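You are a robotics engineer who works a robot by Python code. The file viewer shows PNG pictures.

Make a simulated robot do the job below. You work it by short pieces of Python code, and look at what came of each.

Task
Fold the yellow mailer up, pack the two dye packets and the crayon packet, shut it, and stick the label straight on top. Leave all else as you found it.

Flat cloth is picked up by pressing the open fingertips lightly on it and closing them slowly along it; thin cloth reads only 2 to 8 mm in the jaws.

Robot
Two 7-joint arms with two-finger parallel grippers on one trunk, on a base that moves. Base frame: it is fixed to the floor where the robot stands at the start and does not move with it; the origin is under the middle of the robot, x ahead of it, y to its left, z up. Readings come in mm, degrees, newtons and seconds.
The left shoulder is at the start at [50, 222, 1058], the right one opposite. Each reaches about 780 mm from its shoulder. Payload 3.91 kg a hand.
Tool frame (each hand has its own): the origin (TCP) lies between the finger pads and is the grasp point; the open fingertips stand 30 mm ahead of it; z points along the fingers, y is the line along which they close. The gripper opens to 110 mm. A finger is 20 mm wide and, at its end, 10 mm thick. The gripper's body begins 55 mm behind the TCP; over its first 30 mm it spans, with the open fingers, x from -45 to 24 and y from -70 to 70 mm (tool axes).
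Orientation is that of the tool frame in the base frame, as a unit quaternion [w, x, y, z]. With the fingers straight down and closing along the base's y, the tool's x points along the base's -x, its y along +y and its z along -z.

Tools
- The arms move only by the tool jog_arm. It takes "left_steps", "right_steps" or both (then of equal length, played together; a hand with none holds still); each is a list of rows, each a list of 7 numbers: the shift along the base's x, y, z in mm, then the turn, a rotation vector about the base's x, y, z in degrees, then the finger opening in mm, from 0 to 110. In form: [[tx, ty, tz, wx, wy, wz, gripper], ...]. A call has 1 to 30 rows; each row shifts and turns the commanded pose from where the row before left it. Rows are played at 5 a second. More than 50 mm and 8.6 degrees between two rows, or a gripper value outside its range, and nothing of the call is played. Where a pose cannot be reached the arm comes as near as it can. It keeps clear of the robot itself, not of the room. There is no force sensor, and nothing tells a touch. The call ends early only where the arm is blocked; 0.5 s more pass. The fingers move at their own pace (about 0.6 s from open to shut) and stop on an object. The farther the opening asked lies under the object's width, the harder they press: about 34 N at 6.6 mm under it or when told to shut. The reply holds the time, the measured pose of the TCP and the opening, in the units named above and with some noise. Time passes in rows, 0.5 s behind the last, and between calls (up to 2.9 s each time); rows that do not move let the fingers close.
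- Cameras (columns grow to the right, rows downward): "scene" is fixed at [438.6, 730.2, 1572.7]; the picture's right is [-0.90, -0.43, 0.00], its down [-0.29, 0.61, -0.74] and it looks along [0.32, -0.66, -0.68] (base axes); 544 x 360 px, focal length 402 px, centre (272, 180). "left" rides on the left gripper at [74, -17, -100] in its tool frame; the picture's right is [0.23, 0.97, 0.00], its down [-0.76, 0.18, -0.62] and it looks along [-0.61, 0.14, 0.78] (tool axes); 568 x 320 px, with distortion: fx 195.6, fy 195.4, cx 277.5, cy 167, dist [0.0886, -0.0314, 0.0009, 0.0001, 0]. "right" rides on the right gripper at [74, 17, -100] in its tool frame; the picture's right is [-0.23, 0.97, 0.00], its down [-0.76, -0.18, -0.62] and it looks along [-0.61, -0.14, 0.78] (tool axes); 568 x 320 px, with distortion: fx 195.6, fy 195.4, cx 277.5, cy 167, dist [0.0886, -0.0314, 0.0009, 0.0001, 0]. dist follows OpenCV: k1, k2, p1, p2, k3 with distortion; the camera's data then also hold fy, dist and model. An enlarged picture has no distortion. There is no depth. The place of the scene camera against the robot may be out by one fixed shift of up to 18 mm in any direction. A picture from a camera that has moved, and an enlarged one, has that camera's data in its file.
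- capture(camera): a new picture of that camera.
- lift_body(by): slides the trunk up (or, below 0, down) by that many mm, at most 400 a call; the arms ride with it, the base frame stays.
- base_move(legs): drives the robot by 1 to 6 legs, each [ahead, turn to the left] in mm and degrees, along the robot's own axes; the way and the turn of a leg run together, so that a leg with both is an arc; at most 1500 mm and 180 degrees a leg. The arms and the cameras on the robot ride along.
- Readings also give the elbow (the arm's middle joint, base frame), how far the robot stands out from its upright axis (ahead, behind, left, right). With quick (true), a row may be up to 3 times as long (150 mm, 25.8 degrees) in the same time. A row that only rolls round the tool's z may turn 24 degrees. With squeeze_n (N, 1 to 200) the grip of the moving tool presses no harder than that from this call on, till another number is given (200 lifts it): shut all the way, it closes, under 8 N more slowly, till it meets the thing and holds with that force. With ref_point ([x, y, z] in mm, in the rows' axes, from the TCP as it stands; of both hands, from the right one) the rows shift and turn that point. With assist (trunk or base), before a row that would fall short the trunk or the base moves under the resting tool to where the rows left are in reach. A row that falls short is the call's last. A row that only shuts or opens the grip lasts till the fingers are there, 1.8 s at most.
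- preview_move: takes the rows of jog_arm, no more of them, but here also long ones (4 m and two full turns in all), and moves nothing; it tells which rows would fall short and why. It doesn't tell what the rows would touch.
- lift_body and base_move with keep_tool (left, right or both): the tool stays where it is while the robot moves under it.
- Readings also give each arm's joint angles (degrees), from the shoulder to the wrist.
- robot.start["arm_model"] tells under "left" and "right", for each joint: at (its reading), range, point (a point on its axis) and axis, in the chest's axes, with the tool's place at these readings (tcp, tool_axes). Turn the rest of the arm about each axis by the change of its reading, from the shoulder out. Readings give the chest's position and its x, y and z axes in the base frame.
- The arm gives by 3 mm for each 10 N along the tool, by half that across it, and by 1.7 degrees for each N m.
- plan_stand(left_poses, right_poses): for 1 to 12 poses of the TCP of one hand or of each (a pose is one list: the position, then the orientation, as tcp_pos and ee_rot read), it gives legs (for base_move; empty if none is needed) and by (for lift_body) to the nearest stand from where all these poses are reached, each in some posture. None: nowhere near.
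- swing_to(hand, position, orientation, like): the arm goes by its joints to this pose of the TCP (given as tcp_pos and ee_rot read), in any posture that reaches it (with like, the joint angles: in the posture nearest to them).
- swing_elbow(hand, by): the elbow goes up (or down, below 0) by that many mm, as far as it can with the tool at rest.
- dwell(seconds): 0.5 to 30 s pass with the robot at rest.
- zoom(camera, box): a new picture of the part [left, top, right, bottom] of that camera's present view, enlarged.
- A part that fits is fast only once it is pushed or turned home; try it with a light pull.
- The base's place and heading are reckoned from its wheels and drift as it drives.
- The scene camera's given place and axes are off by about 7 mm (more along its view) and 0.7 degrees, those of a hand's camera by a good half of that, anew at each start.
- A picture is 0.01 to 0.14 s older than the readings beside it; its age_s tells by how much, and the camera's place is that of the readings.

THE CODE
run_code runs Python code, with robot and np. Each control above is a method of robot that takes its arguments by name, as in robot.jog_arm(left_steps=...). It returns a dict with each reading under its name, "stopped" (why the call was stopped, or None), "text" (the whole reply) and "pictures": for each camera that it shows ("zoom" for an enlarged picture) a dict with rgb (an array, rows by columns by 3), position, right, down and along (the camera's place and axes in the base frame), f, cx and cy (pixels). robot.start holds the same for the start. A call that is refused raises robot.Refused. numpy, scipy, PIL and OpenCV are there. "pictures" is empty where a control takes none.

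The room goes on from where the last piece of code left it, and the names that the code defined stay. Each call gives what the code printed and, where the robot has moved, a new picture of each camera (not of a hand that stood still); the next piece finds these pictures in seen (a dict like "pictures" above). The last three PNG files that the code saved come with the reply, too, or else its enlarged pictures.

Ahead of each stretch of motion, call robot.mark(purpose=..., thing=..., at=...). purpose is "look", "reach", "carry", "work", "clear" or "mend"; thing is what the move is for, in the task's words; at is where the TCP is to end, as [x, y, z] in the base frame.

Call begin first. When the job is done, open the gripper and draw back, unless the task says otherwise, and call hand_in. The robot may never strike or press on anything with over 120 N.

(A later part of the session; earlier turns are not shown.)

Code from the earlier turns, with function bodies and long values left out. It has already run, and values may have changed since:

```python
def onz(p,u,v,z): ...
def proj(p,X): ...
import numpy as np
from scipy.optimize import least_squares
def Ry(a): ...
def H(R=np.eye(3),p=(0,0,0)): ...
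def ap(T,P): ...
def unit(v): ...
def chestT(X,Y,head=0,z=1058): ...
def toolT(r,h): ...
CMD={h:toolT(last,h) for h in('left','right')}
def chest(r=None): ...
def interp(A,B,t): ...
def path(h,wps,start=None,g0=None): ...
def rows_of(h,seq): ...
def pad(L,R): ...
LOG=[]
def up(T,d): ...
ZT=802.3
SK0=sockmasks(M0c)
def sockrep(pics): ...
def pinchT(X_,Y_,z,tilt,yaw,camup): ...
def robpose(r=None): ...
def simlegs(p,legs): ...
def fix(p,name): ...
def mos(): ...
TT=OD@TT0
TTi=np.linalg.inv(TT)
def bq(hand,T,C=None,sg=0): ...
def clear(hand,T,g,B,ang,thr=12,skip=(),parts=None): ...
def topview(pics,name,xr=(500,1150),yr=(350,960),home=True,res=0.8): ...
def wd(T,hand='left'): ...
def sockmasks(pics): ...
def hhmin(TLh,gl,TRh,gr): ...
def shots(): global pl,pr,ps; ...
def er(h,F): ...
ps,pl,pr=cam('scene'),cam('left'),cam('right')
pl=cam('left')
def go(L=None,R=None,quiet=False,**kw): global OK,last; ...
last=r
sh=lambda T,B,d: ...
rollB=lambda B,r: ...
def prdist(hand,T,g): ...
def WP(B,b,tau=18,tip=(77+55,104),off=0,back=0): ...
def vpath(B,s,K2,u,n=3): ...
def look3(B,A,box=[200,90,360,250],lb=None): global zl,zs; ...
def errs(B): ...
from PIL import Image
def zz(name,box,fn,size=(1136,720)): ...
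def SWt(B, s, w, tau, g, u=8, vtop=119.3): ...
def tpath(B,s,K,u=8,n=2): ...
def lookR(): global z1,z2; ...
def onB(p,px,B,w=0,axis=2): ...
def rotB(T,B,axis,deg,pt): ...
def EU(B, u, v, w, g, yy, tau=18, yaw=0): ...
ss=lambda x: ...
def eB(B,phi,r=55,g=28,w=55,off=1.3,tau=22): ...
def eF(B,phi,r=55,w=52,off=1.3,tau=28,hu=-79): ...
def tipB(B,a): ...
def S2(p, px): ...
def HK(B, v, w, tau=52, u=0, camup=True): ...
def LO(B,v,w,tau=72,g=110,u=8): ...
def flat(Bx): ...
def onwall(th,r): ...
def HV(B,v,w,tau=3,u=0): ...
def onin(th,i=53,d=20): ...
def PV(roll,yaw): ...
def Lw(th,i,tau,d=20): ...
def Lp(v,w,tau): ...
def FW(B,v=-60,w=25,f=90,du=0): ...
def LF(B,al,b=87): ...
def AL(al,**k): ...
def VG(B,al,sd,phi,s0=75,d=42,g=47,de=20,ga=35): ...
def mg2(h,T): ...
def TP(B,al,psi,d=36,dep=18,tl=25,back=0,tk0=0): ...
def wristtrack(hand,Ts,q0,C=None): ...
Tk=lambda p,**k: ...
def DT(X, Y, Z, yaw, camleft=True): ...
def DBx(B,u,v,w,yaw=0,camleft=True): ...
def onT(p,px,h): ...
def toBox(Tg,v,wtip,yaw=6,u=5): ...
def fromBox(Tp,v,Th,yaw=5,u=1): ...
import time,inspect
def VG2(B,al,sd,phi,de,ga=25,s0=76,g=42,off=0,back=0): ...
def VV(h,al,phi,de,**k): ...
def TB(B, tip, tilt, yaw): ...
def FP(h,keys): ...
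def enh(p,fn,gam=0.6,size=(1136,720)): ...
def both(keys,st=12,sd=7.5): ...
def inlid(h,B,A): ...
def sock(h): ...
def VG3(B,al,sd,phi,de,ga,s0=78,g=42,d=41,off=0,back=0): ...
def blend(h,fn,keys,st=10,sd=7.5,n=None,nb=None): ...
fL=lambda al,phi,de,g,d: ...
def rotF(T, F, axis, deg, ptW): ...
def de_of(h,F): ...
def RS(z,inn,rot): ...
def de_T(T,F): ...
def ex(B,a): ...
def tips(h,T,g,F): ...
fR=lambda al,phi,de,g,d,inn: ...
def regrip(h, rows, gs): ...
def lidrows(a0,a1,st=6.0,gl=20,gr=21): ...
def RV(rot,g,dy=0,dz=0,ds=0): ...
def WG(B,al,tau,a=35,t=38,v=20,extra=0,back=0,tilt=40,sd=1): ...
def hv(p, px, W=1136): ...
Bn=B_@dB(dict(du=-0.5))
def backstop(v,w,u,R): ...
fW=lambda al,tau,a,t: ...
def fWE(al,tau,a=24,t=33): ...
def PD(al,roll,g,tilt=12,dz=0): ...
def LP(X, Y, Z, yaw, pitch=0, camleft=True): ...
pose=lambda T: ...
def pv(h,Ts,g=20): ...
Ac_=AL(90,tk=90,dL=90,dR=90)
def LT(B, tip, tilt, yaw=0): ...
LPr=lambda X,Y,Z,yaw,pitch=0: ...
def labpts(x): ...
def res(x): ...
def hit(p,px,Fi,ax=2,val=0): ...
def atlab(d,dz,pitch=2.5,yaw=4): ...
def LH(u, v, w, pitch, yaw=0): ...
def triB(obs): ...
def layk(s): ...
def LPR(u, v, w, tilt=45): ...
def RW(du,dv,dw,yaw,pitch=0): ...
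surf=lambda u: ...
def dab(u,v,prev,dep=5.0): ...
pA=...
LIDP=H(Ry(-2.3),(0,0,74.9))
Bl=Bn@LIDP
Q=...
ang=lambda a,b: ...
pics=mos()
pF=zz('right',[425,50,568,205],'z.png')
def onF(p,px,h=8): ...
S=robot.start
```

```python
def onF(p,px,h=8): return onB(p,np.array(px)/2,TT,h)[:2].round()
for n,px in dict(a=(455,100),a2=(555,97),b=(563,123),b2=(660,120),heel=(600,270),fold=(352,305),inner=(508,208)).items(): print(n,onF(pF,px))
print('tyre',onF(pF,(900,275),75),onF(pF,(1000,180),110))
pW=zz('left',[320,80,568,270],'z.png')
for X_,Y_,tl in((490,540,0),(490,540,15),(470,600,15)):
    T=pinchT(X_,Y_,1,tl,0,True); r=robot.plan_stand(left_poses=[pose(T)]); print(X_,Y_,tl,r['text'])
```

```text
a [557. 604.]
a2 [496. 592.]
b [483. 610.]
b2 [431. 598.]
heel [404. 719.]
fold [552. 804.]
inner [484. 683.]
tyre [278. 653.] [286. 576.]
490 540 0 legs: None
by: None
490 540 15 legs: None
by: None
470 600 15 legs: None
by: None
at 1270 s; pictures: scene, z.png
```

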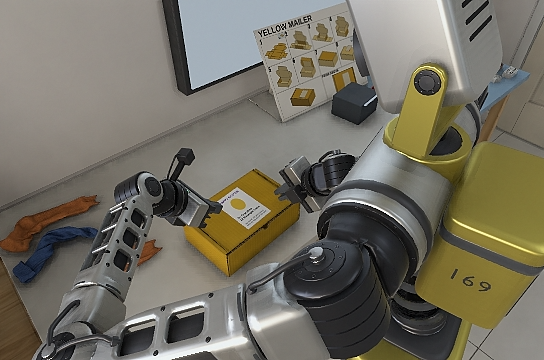

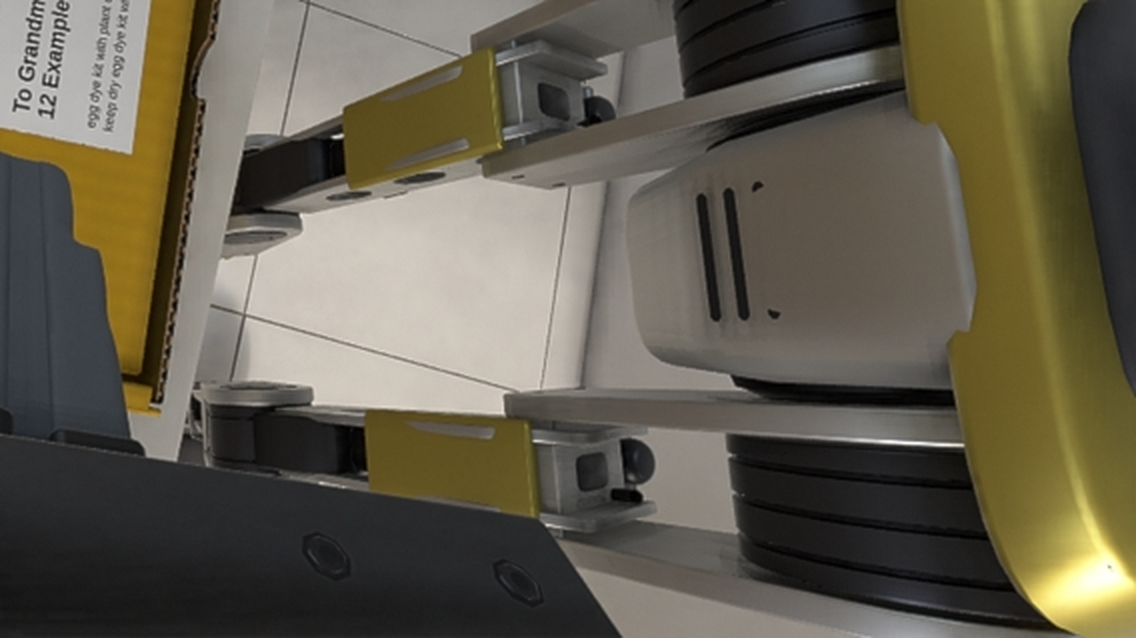

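```python
for z in(10,30,60,100,200):
    T=pinchT(450,610,z,0,0,True); r=robot.plan_stand(left_poses=[pose(T)]); print(z,r['text'].replace('\n',' '))
for ya in(0,90,180,270):
    T=pinchT(450,610,2,10,ya,True); r=robot.plan_stand(left_poses=[pose(T)]); print('yaw',ya,r['text'].replace('\n',' '))
C=chest().copy(); C[2,3]=758.5
for X_,Y_ in((300,680),(360,680),(404,715),(450,610)):
    for tl in(0,10,20):
        ya=np.degrees(np.arctan2(Y_-660,X_-253)); T=pinchT(X_,Y_,1,tl,ya,True); print(X_,Y_,tl,round(np.linalg.norm(ap(T,(0,0,-190))-ap(C,(50,222.2,0)))),bq('left',T,C))
```

```text
10 legs: None by: None
30 legs: None by: None
60 legs: None by: None
100 legs: [[0.0, 45.0], [-106.1, 0.0], [0.0, -75.0]] by: -400.0
200 legs: [[0.0, 45.0], [-106.1, 0.0], [0.0, -45.0]] by: -400.0
yaw 0 legs: None by: None
yaw 90 legs: None by: None
yaw 180 legs: None by: None
yaw 270 legs: None by: None
300 680 0 542 (34, [16, 25, -112, 53, 14, -25, -75])
300 680 10 541 (34, [12, 25, -112, 54, -13, -32, -51])
300 680 20 549 (26, [-26, 4, -9, 50, -55, -8, -109])
360 680 0 551 (35, [21, 21, -112, 48, 30, -24, -103])
360 680 10 546 (35, [17, 23, -112, 51, -3, -26, -72])
360 680 20 550 (35, [13, 22, -112, 49, -29, -32, -49])
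404 715 0 565 (25, [28, 18, -122, 40, 56, -18, -109])
404 715 10 556 (35, [22, 22, -112, 45, 9, -22, -74])
404 715 20 556 (24, [21, 20, -122, 45, -17, -30, -40])
450 610 0 579 (24, [23, 2, -109, 27, -127, 27, 31])
450 610 10 568 (26, [25, 7, -120, 37, 23, -20, -110])
450 610 20 565 (26, [22, 10, -121, 39, -17, -21, -73])
at 1270 s; pictures: scene
```

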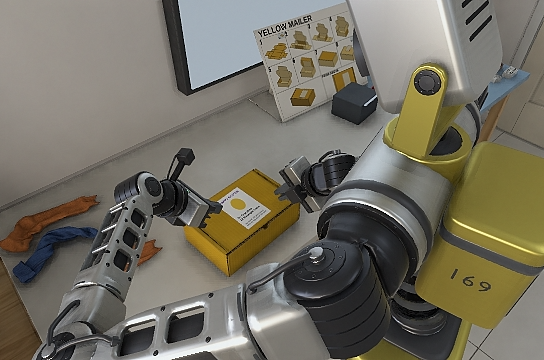

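```python
def pv(h,Ts,g=20): 
    r=robot.preview_move(**{h+'_steps':rows_of(h,[(T,g) for T in Ts])}); return r['text']
for X_,Y_,z,tl,ya in((450,610,1,15,-10),(450,610,25,15,-10),(404,715,1,10,20),(430,680,1,15,5),(450,610,1,15,30)):
    print((X_,Y_,z,tl,ya),pv('left',[pinchT(X_,Y_,z,tl,ya,True)])[30:330])
```

```text
(450, 610, 1, 15, -10) w 1 (row 1: the arm is stretched; short by 500.0 mm and 42.0 degrees; no clear posture reaches the last pose from here; with assist the robot looks for a place from which the rows are in reach)
(450, 610, 25, 15, -10) w 1 (row 1: the arm is stretched; short by 474.0 mm and 41.0 degrees; no clear posture reaches the last pose from here; with assist the robot looks for a place from which the rows are in reach)
(404, 715, 1, 10, 20) w 1 (row 1: the arm is stretched; short by 496.0 mm and 56.0 degrees; no clear posture reaches the last pose from here; with assist the robot looks for a place from which the rows are in reach)
(430, 680, 1, 15, 5) w 1 (row 1: the arm is stretched; short by 499.0 mm and 49.0 degrees; no clear posture reaches the last pose from here; with assist the robot looks for a place from which the rows are in reach)
(450, 610, 1, 15, 30) w 1 (row 1: the arm is stretched; short by 494.0 mm and 61.0 degrees; no clear posture reaches the last pose from here; with assist the robot looks for a place from which the rows are in reach)
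at 1270 s; pictures: scene
```

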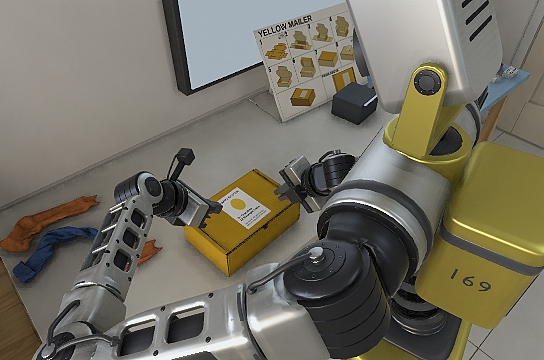

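```python
import re
def short(t): 
    m=re.search(r'\(row \d+: (.*?); with assist',t); return t[:40] if not m else m.group(1)
for X_,Y_,z,tl,ya in((450,610,458,15,-10),(404,715,458,10,20),(330,720,458,5,20)):
    print((X_,Y_,z,tl,ya),short(pv('left',[pinchT(X_,Y_,z,tl,ya,True)])))
for X_,Y_ in((450,610),(330,740),(240,760)):
  for z in(1,20,40,60,90):
    print((X_,Y_,z),short(pv('left',[pinchT(X_,Y_,z,8,20,True)]))[50:])
```

```text
(450, 610, 458, 15, -10) the arm would meet the robot's body; short by 88.0 mm and 13.0 degrees; no clear posture reaches the last pose from here; it does with the base -100.0 mm ahead and 0.0 to the left and the trunk moved by -150.0
(404, 715, 458, 10, 20) the arm would meet the robot's body; short by 21.0 mm and 4.0 degrees; no clear posture reaches the last pose from here; it does with the base -100.0 mm ahead and 0.0 to the left and the trunk moved by -150.0
(330, 720, 458, 5, 20) the arm would meet the robot's body; short by 166.0 mm and 32.0 degrees; another posture of the arm reaches the last pose
(450, 610, 1) egrees; no clear posture reaches the last pose from here
(450, 610, 20) egrees; no clear posture reaches the last pose from here
(450, 610, 40) egrees; no clear posture reaches the last pose from here
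(450, 610, 60) egrees; no clear posture reaches the last pose from here
(450, 610, 90) egrees; no clear posture reaches the last pose from here
(330, 740, 1) 0 mm and 55.0 degrees; no clear posture reaches the last pose from here
(330, 740, 20) 0 mm and 55.0 degrees; no clear posture reaches the last pose from here
(330, 740, 40) 0 mm and 53.0 degrees; no clear posture reaches the last pose from here
(330, 740, 60) 0 mm and 53.0 degrees; no clear posture reaches the last pose from here
(330, 740, 90) 0 mm and 51.0 degrees; no clear posture reaches the last pose from here
(240, 760, 1) 0 mm and 57.0 degrees; no clear posture reaches the last pose from here
(240, 760, 20) 0 mm and 56.0 degrees; no clear posture reaches the last pose from here
(240, 760, 40) 0 mm and 55.0 degrees; no clear posture reaches the last pose from here
(240, 760, 60) 0 mm and 54.0 degrees; no clear posture reaches the last pose from here
(240, 760, 90) 0 mm and 53.0 degrees; no clear posture reaches the last pose from here
at 1270 s; pictures: scene
```

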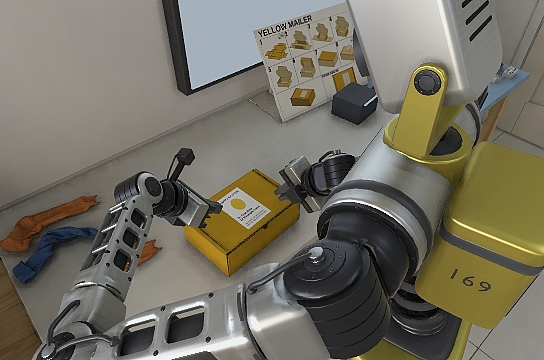

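```python
def ps_(T,h='left'): 
    r=robot.plan_stand(**{h+'_poses':[pose(T)]}); return r.get('legs'),r.get('by')
for tl in(0,30):
    for z in(60,70,80,90,100,120,140):
        T=pinchT(300,780,z,tl,60,True); l,b=ps_(T)
        s=''
        if l is not None:
            p=simlegs(robpose(),l); C=chestT(*p,z=chest()[2,3]+b); s=(np.round(p).tolist(),ap(np.linalg.inv(C),T[:3,3]).round().tolist(),round(np.linalg.norm(ap(T,(0,0,-190))-ap(C,(50,222.2,0)))))
        print(tl,z,'tcp z',round(T[2,3]),l,b,s)
```

```text
0 60 tcp z 89 [] -400.0 ([265.0, 433.0, 16.0], [134.0, 331.0, -726.0], 553)
0 70 tcp z 99 [] -400.0 ([265.0, 433.0, 16.0], [134.0, 331.0, -716.0], 543)
0 80 tcp z 109 [] -400.0 ([265.0, 433.0, 16.0], [134.0, 331.0, -706.0], 534)
0 90 tcp z 119 [] -400.0 ([265.0, 433.0, 16.0], [134.0, 331.0, -696.0], 524)
0 100 tcp z 129 [] -400.0 ([265.0, 433.0, 16.0], [134.0, 331.0, -686.0], 514)
0 120 tcp z 149 [] -400.0 ([265.0, 433.0, 16.0], [134.0, 331.0, -666.0], 495)
0 140 tcp z 169 [] -400.0 ([265.0, 433.0, 16.0], [134.0, 331.0, -646.0], 476)
30 60 tcp z 90 None None 
30 70 tcp z 100 None None 
30 80 tcp z 110 [[0.0, 45.0], [-106.1, 0.0], [0.0, -45.0]] -400.0 ([213.0, 341.0, 16.0], [197.0, 395.0, -705.0], 556)
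30 90 tcp z 120 [[0.0, 45.0], [-106.1, 0.0], [0.0, -45.0]] -400.0 ([213.0, 341.0, 16.0], [197.0, 395.0, -695.0], 546)
30 100 tcp z 130 [[0.0, 45.0], [-106.1, 0.0], [0.0, -45.0]] -400.0 ([213.0, 341.0, 16.0], [197.0, 395.0, -685.0], 537)
30 120 tcp z 150 [[0.0, 45.0], [-106.1, 0.0], [0.0, -45.0]] -400.0 ([213.0, 341.0, 16.0], [197.0, 395.0, -665.0], 517)
30 140 tcp z 170 [[0.0, 45.0], [-106.1, 0.0], [0.0, -45.0]] -400.0 ([213.0, 341.0, 16.0], [197.0, 395.0, -645.0], 498)
at 1270 s; pictures: scene
```

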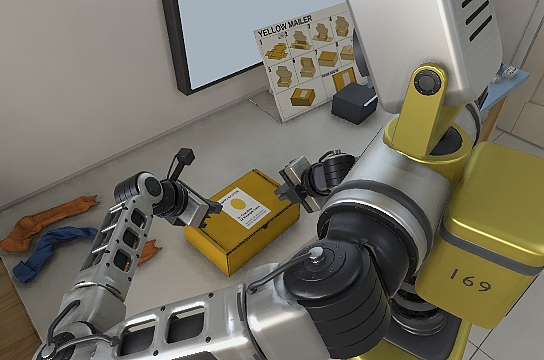

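```python
Ci=np.linalg.inv(chest())
def triC(obs,x0=(150,150,-700)):
    s_=least_squares(lambda X:np.concatenate([proj(p,X)*2-np.array(px) for p,px in obs]),ap(chest(),x0)); P=ap(Ci,s_.x); return np.array([P[0],P[1],s_.x[2]]).round(),np.abs(s_.fun).max().round(1)
print('knee front',triC([(pW,(207,440)),(pF,(828,460))]))
print('cams',ap(Ci,pW['position']).round(),ap(Ci,pF['position']).round())
zz('right',[455,100,568,260],'z.png'); zz('scene',[340,230,544,360],'z2.png')
for k,p in robot.start['pictures'].items():
    if k=='scene': Image.fromarray(p['rgb']).resize((1088,720),Image.LANCZOS).save('z3.png')
```

```text
knee front (array([128., 127., 462.]), np.float64(7.6))
cams [ 421.   39. -128.] [ 218. -187. -217.]
at 1270 s; pictures: z.png, z2.png, z3.png
```

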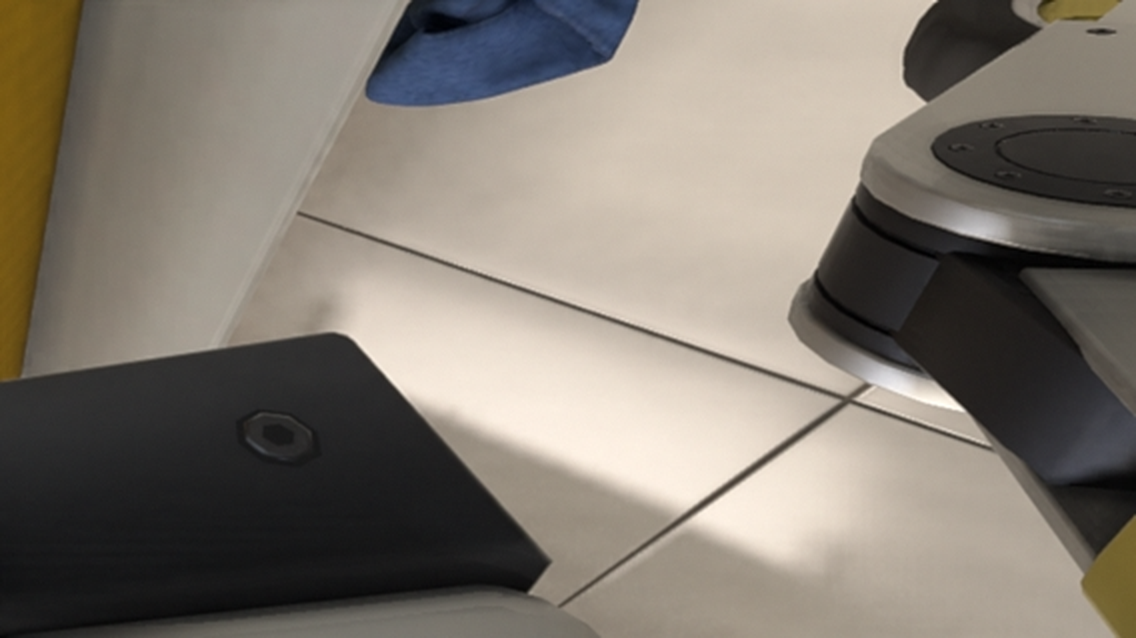

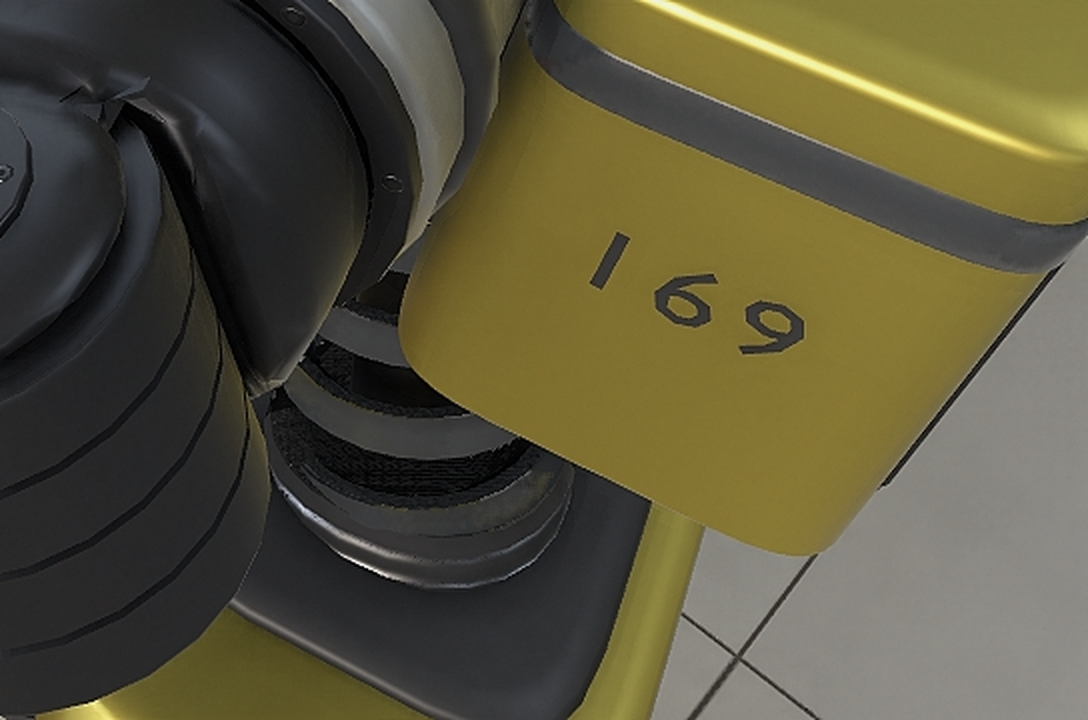

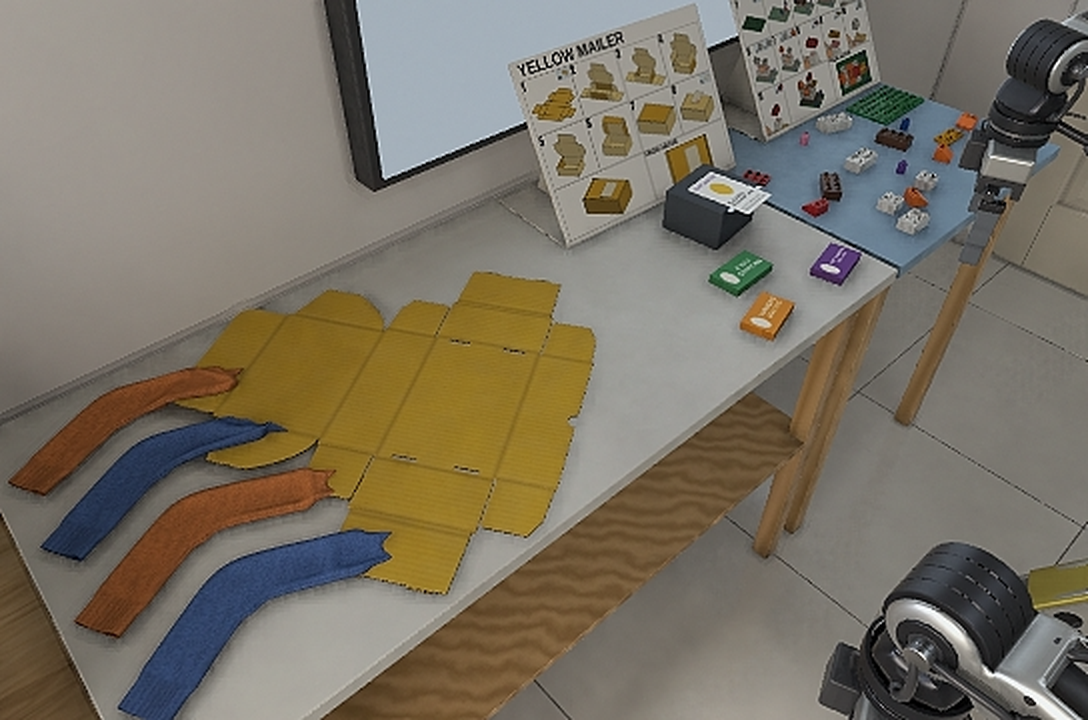

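```python
old=[r for r in LOG if abs(r['t']-1213.9)<0.3][0]['pictures']['scene']; old=fix(old,'scene')
topview([old],'t.png',xr=(520,1130),yr=(520,960),res=0.8)
for n,px in dict(toe=(315,495),inner=(207,590),heel=(158,572),c1=(120,712),c2=(172,708)).items(): print(n,onT(old,px,4).round())
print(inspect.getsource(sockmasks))
```

```text
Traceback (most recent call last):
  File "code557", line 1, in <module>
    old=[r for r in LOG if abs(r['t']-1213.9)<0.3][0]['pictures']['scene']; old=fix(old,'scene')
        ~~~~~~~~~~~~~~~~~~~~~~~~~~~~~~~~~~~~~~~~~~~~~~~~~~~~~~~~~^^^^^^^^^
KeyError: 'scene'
at 1270 s; pictures: none, as the robot has not moved
```

```python
S2={n:onT(ps,px,4) for n,px in dict(toe1=(310,481),toe2=(326,500),inner=(209,590),heel=(158,572),c1=(120,712),c2=(172,708),legL=(135,640),legR=(190,645)).items()}
print({k:v.round().tolist() for k,v in S2.items()})
P=SK0[1][4]; 
for Y in range(630,940,30): 
    m=np.abs(P[:,1]-Y)<4; print(Y,(P[m,0].min().round(),P[m,0].max().round()) if m.any() else None,end='; ')
# earlier sock pinches
for i,r in enumerate(LOG):
    if r['left_gripper_width']<9 and r['t']<1000:
        T=TTi@toolT(r,'left'); 
        if T[1,3]>600 and T[2,3]<860: print('\n',round(r['t']),ap(T,(0,0,30)).round(),T[:3,2].round(2),T[:3,0].round(2),r['left_gripper_width'],end='')
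```

```text
{'toe1': [777.0, 654.0], 'toe2': [739.0, 654.0], 'inner': [717.0, 810.0], 'heel': [776.0, 842.0], 'c1': [650.0, 930.0], 'c2': [621.0, 892.0], 'legL': [713.0, 891.0], 'legR': [671.0, 852.0]}
630 (np.float64(766.0), np.float64(780.0)); 660 (np.float64(743.0), np.float64(805.0)); 690 (np.float64(746.0), np.float64(820.0)); 720 (np.float64(761.0), np.float64(835.0)); 750 (np.float64(775.0), np.float64(848.0)); 780 (np.float64(780.0), np.float64(854.0)); 810 (np.float64(772.0), np.float64(848.0)); 840 (np.float64(756.0), np.float64(832.0)); 870 (np.float64(741.0), np.float64(816.0)); 900 (np.float64(727.0), np.float64(798.0)); 930 (np.float64(767.0), np.float64(778.0)); 
 42 [985. 793. 810.] [ 0.7  0.1 -0.7] [-0.7 -0.1 -0.7] 2.9
 45 [1027.  861.  816.] [ 0.6  0.3 -0.7] [-0.6 -0.3 -0.7] 2.9
 395 [857. 677. 837.] [ 0.6 -0.7 -0.5] [-0.3  0.4 -0.9] 3.5
 402 [864. 713. 839.] [ 0.6 -0.7 -0.5] [-0.3  0.4 -0.9] 4.5
 419 [865. 715. 839.] [ 0.6 -0.7 -0.5] [-0.3  0.4 -0.9] 4.3
 422 [866. 715. 840.] [ 0.6 -0.7 -0.5] [-0.3  0.4 -0.9] 4.3
 829 [810. 648. 809.] [ 0.2 -0.1 -1. ] [ 0.7  0.8 -0. ] 0.0
 831 [809. 648. 809.] [ 0.2 -0.1 -1. ] [ 0.7  0.8 -0. ] 0.0
 832 [809. 647. 806.] [ 0.2 -0.1 -1. ] [ 0.7  0.8 -0. ] 0.0
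 953 [897. 899. 835.] [ 0.8  0.2 -0.7] [0.6 0.1 0.8] 3.4
 954 [887. 917. 821.] [ 0.7  0.2 -0.6] [0.6 0.2 0.8] 3.4
at 1270 s; pictures: none, as the robot has not moved
```

```python
for camup in(True,False):
    for tl in(15,30,42):
        print(camup,tl)
        for X_,Y_,z,ya in((660,893,1,50),(800,800,150,20),(765,885,8,25)):
            T=pinchT(X_,Y_,ZT+z,tl,ya,camup); print('   ',bq('left',T,sg=-1),bq('left',T,sg=1),round(wd(T)))
```

```text
True 15
    (38, [77, 50, -109, 82, 68, -56, -101]) (38, [77, 50, -109, 82, -112, 56, 79]) 468
    (33, [96, 27, -112, 63, 93, -64, -139]) (35, [96, 27, -112, 63, -87, 64, 41]) 519
    (26, [80, 30, -117, 51, 95, -48, -146]) (30, [80, 30, -117, 51, -85, 48, 34]) 546
True 30
    (39, [72, 52, -108, 93, 41, -59, -81]) (24, [82, 49, -123, 93, -136, 54, 106]) 434
    (33, [96, 35, -114, 82, 71, -54, -118]) (33, [96, 35, -114, 82, -109, 54, 62]) 469
    (28, [81, 38, -118, 70, 62, -37, -115]) (28, [81, 38, -118, 70, -118, 37, 65]) 504
True 42
    (25, [77, 48, -121, 97, 24, -63, -61]) (11, [85, 44, -134, 97, -153, 60, 127]) 419
    (32, [95, 39, -115, 92, 48, -51, -100]) (32, [95, 39, -115, 92, -132, 51, 80]) 436
    (28, [78, 42, -119, 78, 30, -36, -88]) (13, [84, 38, -131, 78, -150, 33, 102]) 481
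False 15
    (38, [77, 50, -109, 82, 68, -56, 79]) (38, [77, 50, -109, 82, -112, 56, -101]) 468
    (35, [96, 27, -112, 63, 93, -64, 41]) (33, [96, 27, -112, 63, -87, 64, -139]) 519
    (30, [80, 30, -117, 51, 95, -48, 34]) (26, [80, 30, -117, 51, -85, 48, -146]) 546
False 30
    (39, [72, 52, -108, 93, 41, -59, 99]) (24, [82, 49, -123, 93, -136, 54, -74]) 434
    (33, [96, 35, -114, 82, 71, -54, 62]) (33, [96, 35, -114, 82, -109, 54, -118]) 469
    (28, [81, 38, -118, 70, 62, -37, 65]) (28, [81, 38, -118, 70, -118, 37, -115]) 504
False 42
    (25, [77, 48, -121, 97, 24, -63, 119]) (11, [85, 44, -134, 97, -153, 60, -53]) 419
    (32, [95, 39, -115, 92, 48, -51, 80]) (32, [95, 39, -115, 92, -132, 51, -100]) 436
    (28, [78, 42, -119, 78, 30, -36, 92]) (13, [84, 38, -131, 78, -150, 33, -78]) 481
at 1270 s; pictures: none, as the robot has not moved
```

```python
Tpre=pinchT(660,893,ZT+45,30,50,False)
Lr=path('left',[(up(interp(CMD['left'],Tpre,0.55),45),46,45,8.4),(Tpre,46,40,8.4)])
Lr=[(T,46 if i>1 else 0) for i,(T,g) in enumerate(Lr)]
Trest=sh(CMD['right'],Bn,[10,-230,25])
Rr=path('right',[(sh(CMD['right'],Bn,[35,-70,0]),20,30),(sh(CMD['right'],Bn,[45,-170,5]),20,35),(sh(Trest,Bn,[0,-60,-20]),20,40)]); Rr=[(T,20) for T,g in Rr]
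print(len(Lr),[c for T,g in Lr for c in clear('left',T,g,Bn,Ac_,25)],[c for T,g in Rr for c in clear('right',T,g,Bn,Ac_,12)],ap(TTi,Rr[-1][0][:3,3]).round(),prdist('right',Rr[-1][0],20))
L_,R_,n=pad(Lr,Rr); r=robot.preview_move(left_steps=rows_of('left',L_),right_steps=rows_of('right',R_)); print(r['text'])
```

```text
11 [] [] [628. 106. 941.] 212
right hand would fall short: row 2, 3, 4, 5, 6, 7, 8, 9, 10 (row 2: joint 4 at its end (1 is at the shoulder); short by 18.0 mm and 0.0 degrees; another posture of the arm reaches the last pose; with assist the robot looks for a place from which the rows are in reach)
at 1270 s; pictures: scene
```

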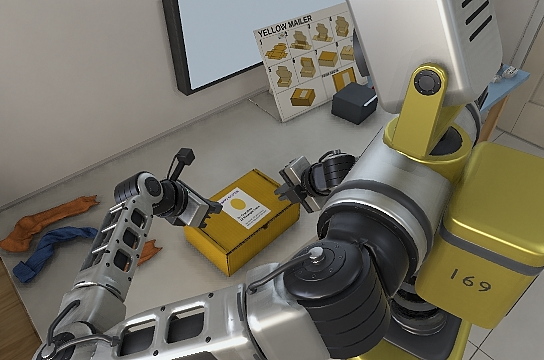

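```python
T0=CMD['right']; tipR=ap(T0,(0,0,30))
def RW(du,dv,dw,yaw,pitch=0): return sh(rotF(rotF(T0,Bn,1,pitch,tipR),Bn,2,yaw,tipR),Bn,[du,dv,dw])
Rr=path('right',[(RW(35,-35,6,-3,-8),20,26),(RW(60,-130,8,-10,-22),20,36),(RW(30,-330,10,-12,-26),20,42)]); Rr=[(T,20) for T,g in Rr]
print([c for T,g in Rr for c in clear('right',T,g,Bn,Ac_,12)],ap(TTi,Rr[-1][0][:3,3]).round(),prdist('right',Rr[-1][0],20),[round(wd(T,'right')) for T,g in Rr],min(round(hhmin(a[0],a[1],b[0],b[1])) for a,b in zip(*pad(Lr,Rr)[:2])))
L_,R_,n=pad(Lr,Rr); r=robot.preview_move(left_steps=rows_of('left',L_),right_steps=rows_of('right',R_)); print(r['text'])
if 'every row' in r['text']:
    robot.mark(purpose='mend',thing='orange sock',at=Tpre[:3,3].round().tolist())
    go(Lr,Rr,squeeze_n=200); shots(); pics=mos(); topview(pics,'t.png')
```

```text
[] [644.  73. 935.] 169 [228, 230, 229, 232, 239, 233, 234, 241, 254, 272] 155
every row is in reach
left tcp [945.8 574.8 877.9] err [1.4 0.1 0.6] rot err [-0.   0.   0.1] grip 45.8 q [72.9, 55.9, -100.1, 98.3, 43.6, -66.0, 93.5]
right tcp [ 625.7 -176.5  932.1] err [ 1.7 -1.7 -1.5] rot err [-0.1 -0.   0.3] grip 20.1 q [-28.0, 103.0, -52.0, 132.4, -48.5, -80.4, 53.9]
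t 1273.2 chest [408.5, 302.1, 1214.3] stopped None
at 1273 s; pictures: scene, right, left, l.png, r.png, t.png
```

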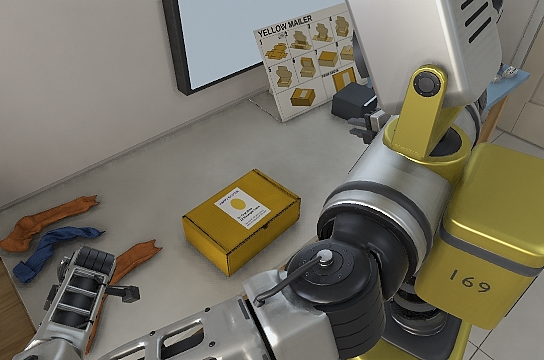

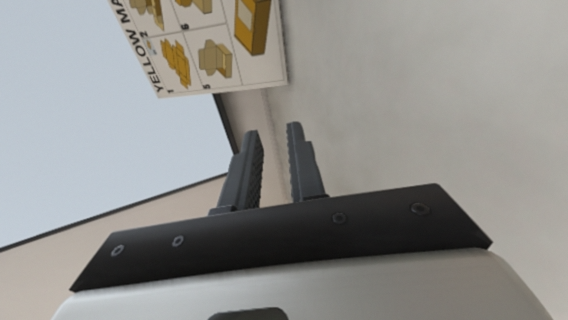

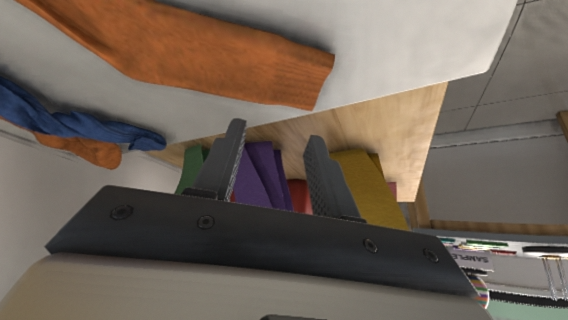

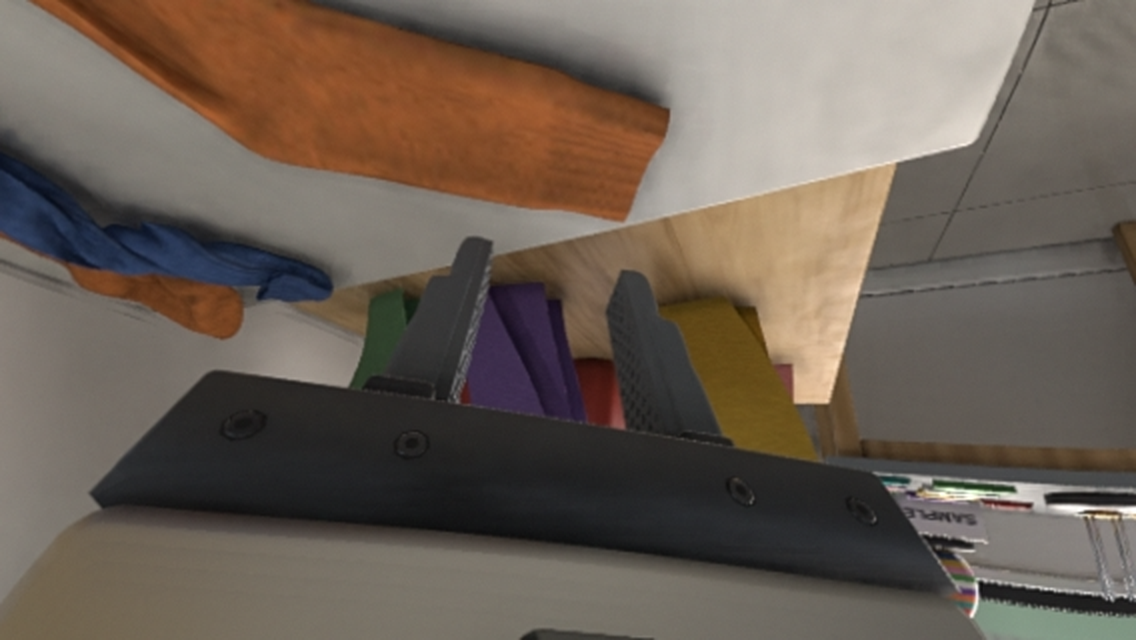

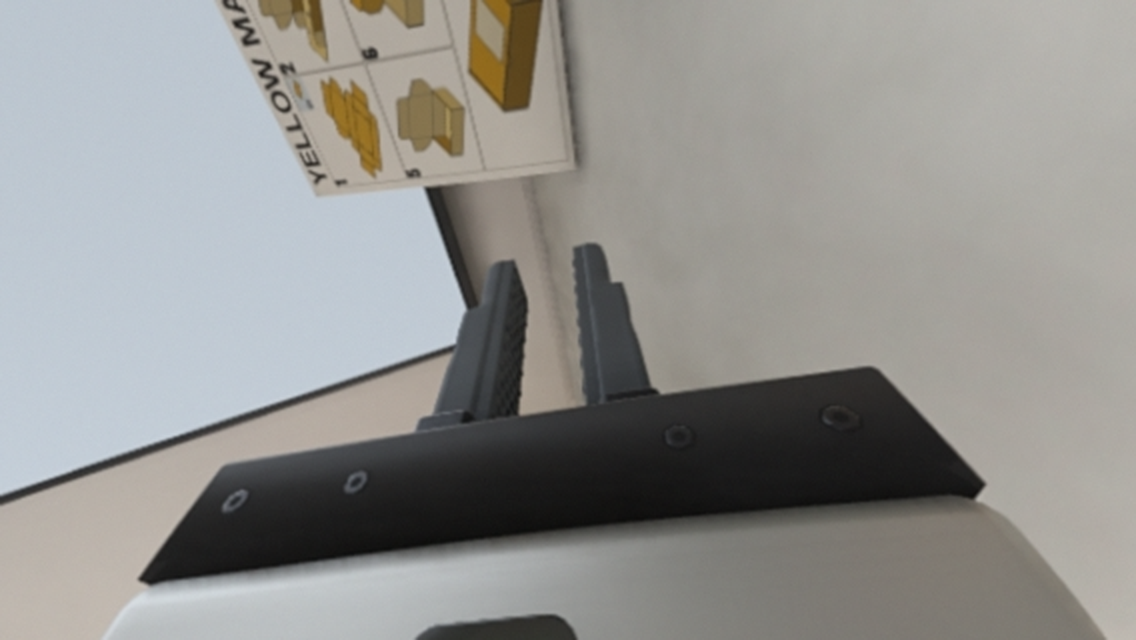

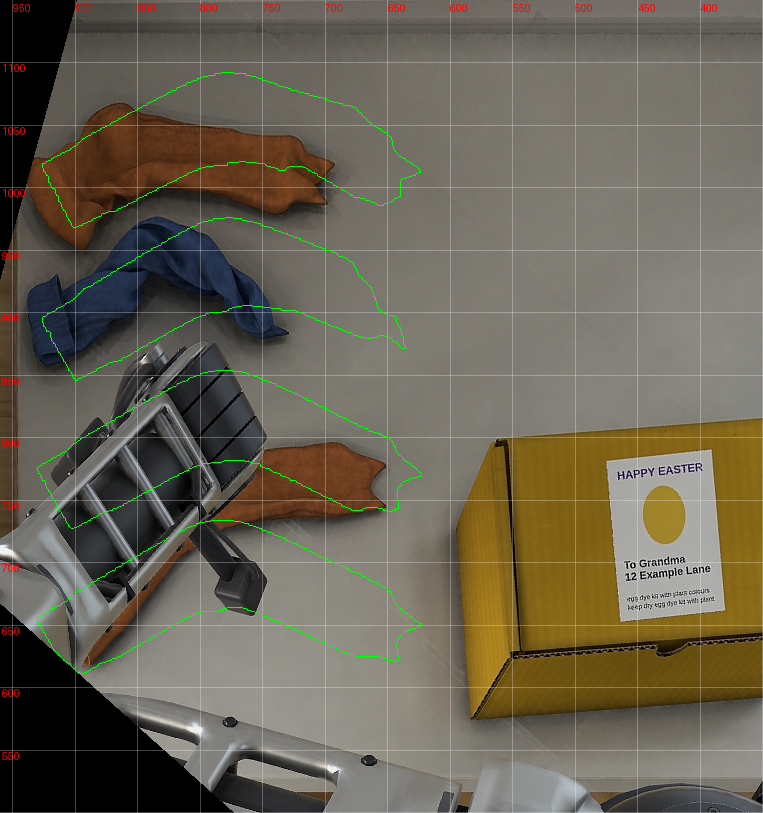

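```python
c=[onT(pl,px,3) for px in((669,109),(626,221),(500,56),(430,190))]; print(np.round(c))
mid=(c[0]+c[1])/2; ax=unit((c[2]+c[3])/2-mid); Pp=mid+ax*36; print(Pp.round(),np.degrees(np.arctan2(ax[1],ax[0])).round())
ya=np.degrees(np.arctan2(ax[1],ax[0]))+90
Tpin=pinchT(*Pp,ZT+0.6,30,ya,False)
Lr=path('left',[(up(Tpin,10),46,20),(Tpin,46,5)])+[(Tpin,g) for g in(46,40,34,28,22,16,10,4,0,0)]
robot.mark(purpose='mend',thing='orange sock',at=Tpin[:3,3].round().tolist())
go(Lr[:5],quiet=True); e=er('left',TT); print(e)
if e[0][2]<5:
    go(Lr[5:]); print(er('left',TT))
shots()
```

```text
[[621. 886.]
 [653. 934.]
 [664. 848.]
 [730. 884.]]
[666. 889.] -36.0
(array([ 0. , -0.2, -0.8]), array([-0.2,  0.1, -0.2]), 45.8)
left tcp [948.5 567.  832.2] err [-0.2 -1.2 -0.7] rot err [ 0.1 -0.2  0.1] grip 4.4 q [67.3, 50.3, -100.1, 91.3, 39.5, -64.4, 99.6]
right tcp [ 625.7 -176.3  932.1] err [ 1.7 -1.5 -1.5] rot err [-0.1  0.1  0.2] grip 20.1 q [-28.0, 102.9, -52.0, 132.4, -48.4, -80.4, 53.8]
t 1281.5 chest [408.3, 302.2, 1214.2] stopped None
(array([ 0.3, -1.2, -0.7]), array([ 0.2, -0.1,  0.1]), 4.4)
at 1282 s; pictures: scene, left, s.png, l.png, r.png
```

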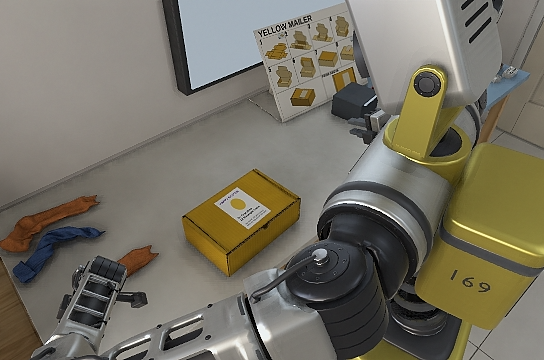

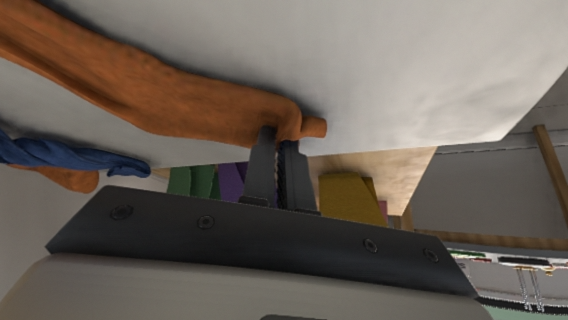

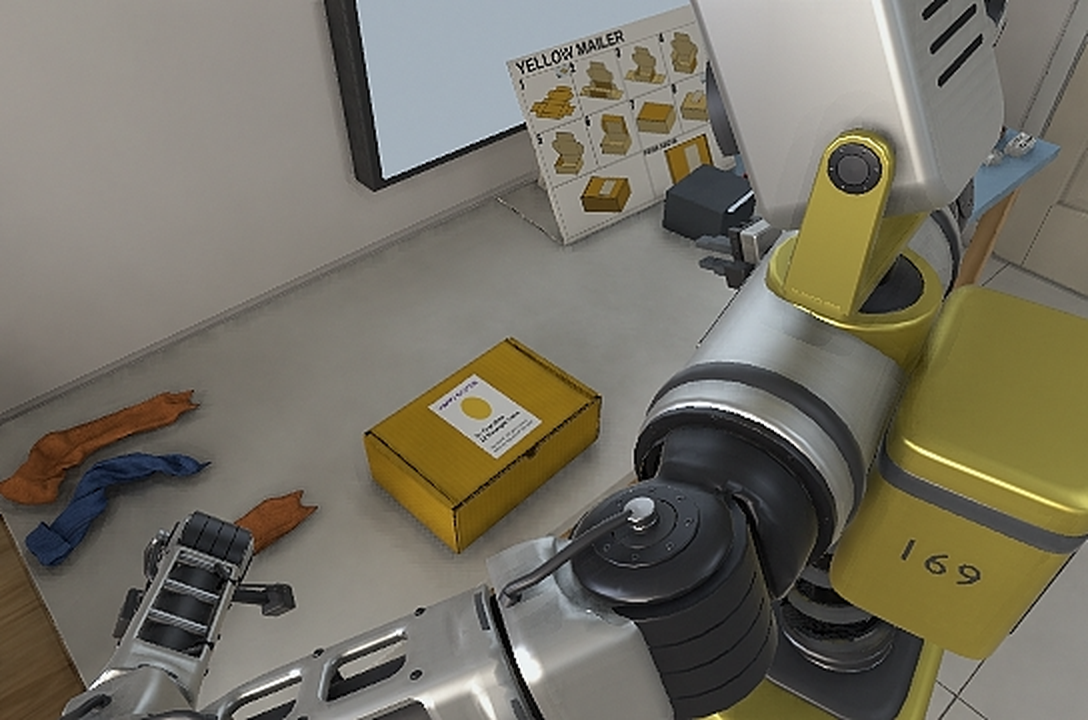

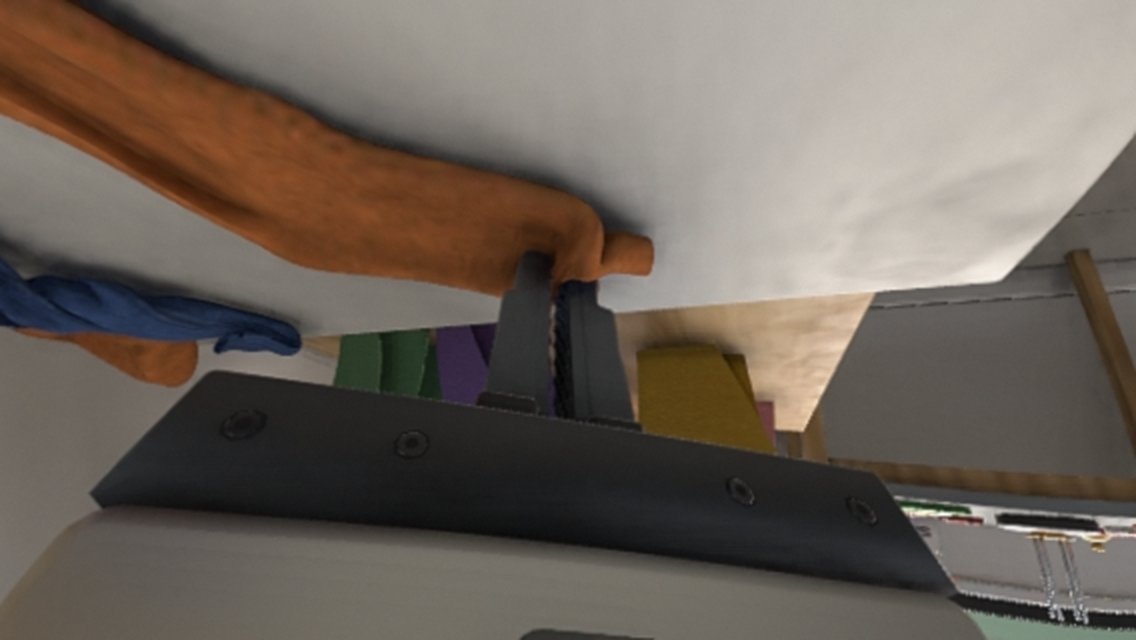

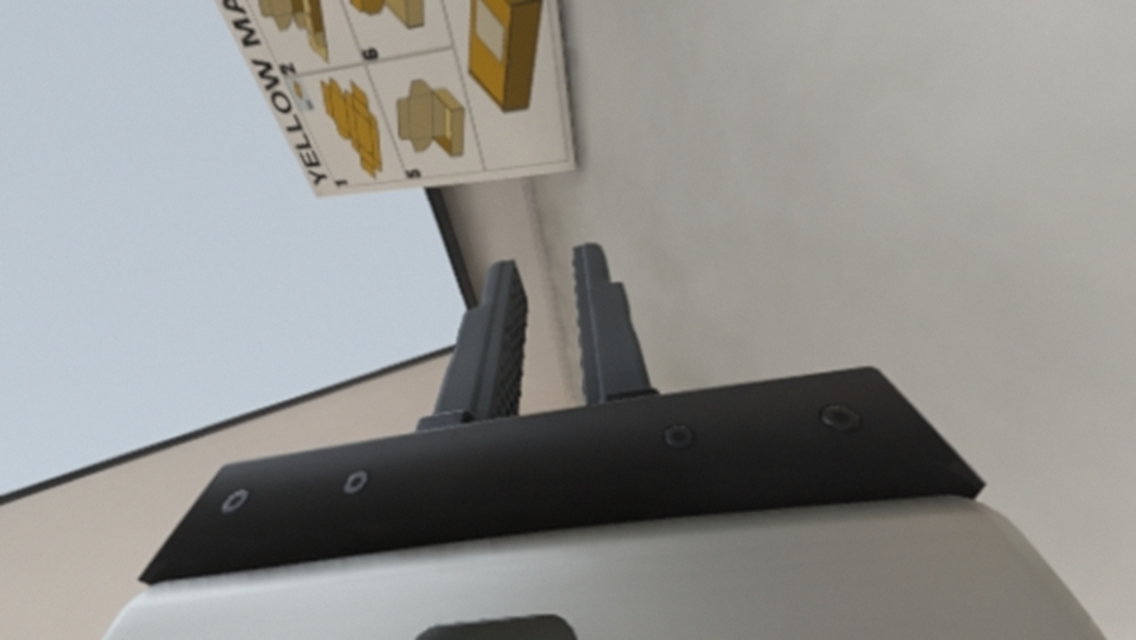

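```python
PT=lambda X_,Y_,z,ya,tl=30:pinchT(X_,Y_,ZT+z,tl,ya,False)
Lr=path('left',[(PT(675,884,10,ya-3),0,10),(PT(730,866,14,38),0,18),(PT(780,850,12,24),0,18)])
robot.mark(purpose='mend',thing='orange sock',at=Lr[-1][0][:3,3].round().tolist())
go(Lr); shots(); topview(mos(),'t.png')
```

```text
left tcp [1036.3  492.5  843.8] err [-2.1  0.4 -0.5] rot err [-0.1 -0.2  0.3] grip 4.1 q [71.3, 37.3, -100.0, 70.6, 53.2, -46.6, 61.7]
right tcp [ 625.8 -176.1  932.2] err [ 1.8 -1.3 -1.4] rot err [-0.1  0.1  0.2] grip 20.1 q [-28.0, 102.7, -51.9, 132.3, -48.5, -80.4, 53.7]
t 1283.9 chest [408.8, 302.6, 1214.0] stopped None
at 1284 s; pictures: scene, left, l.png, r.png, t.png
```

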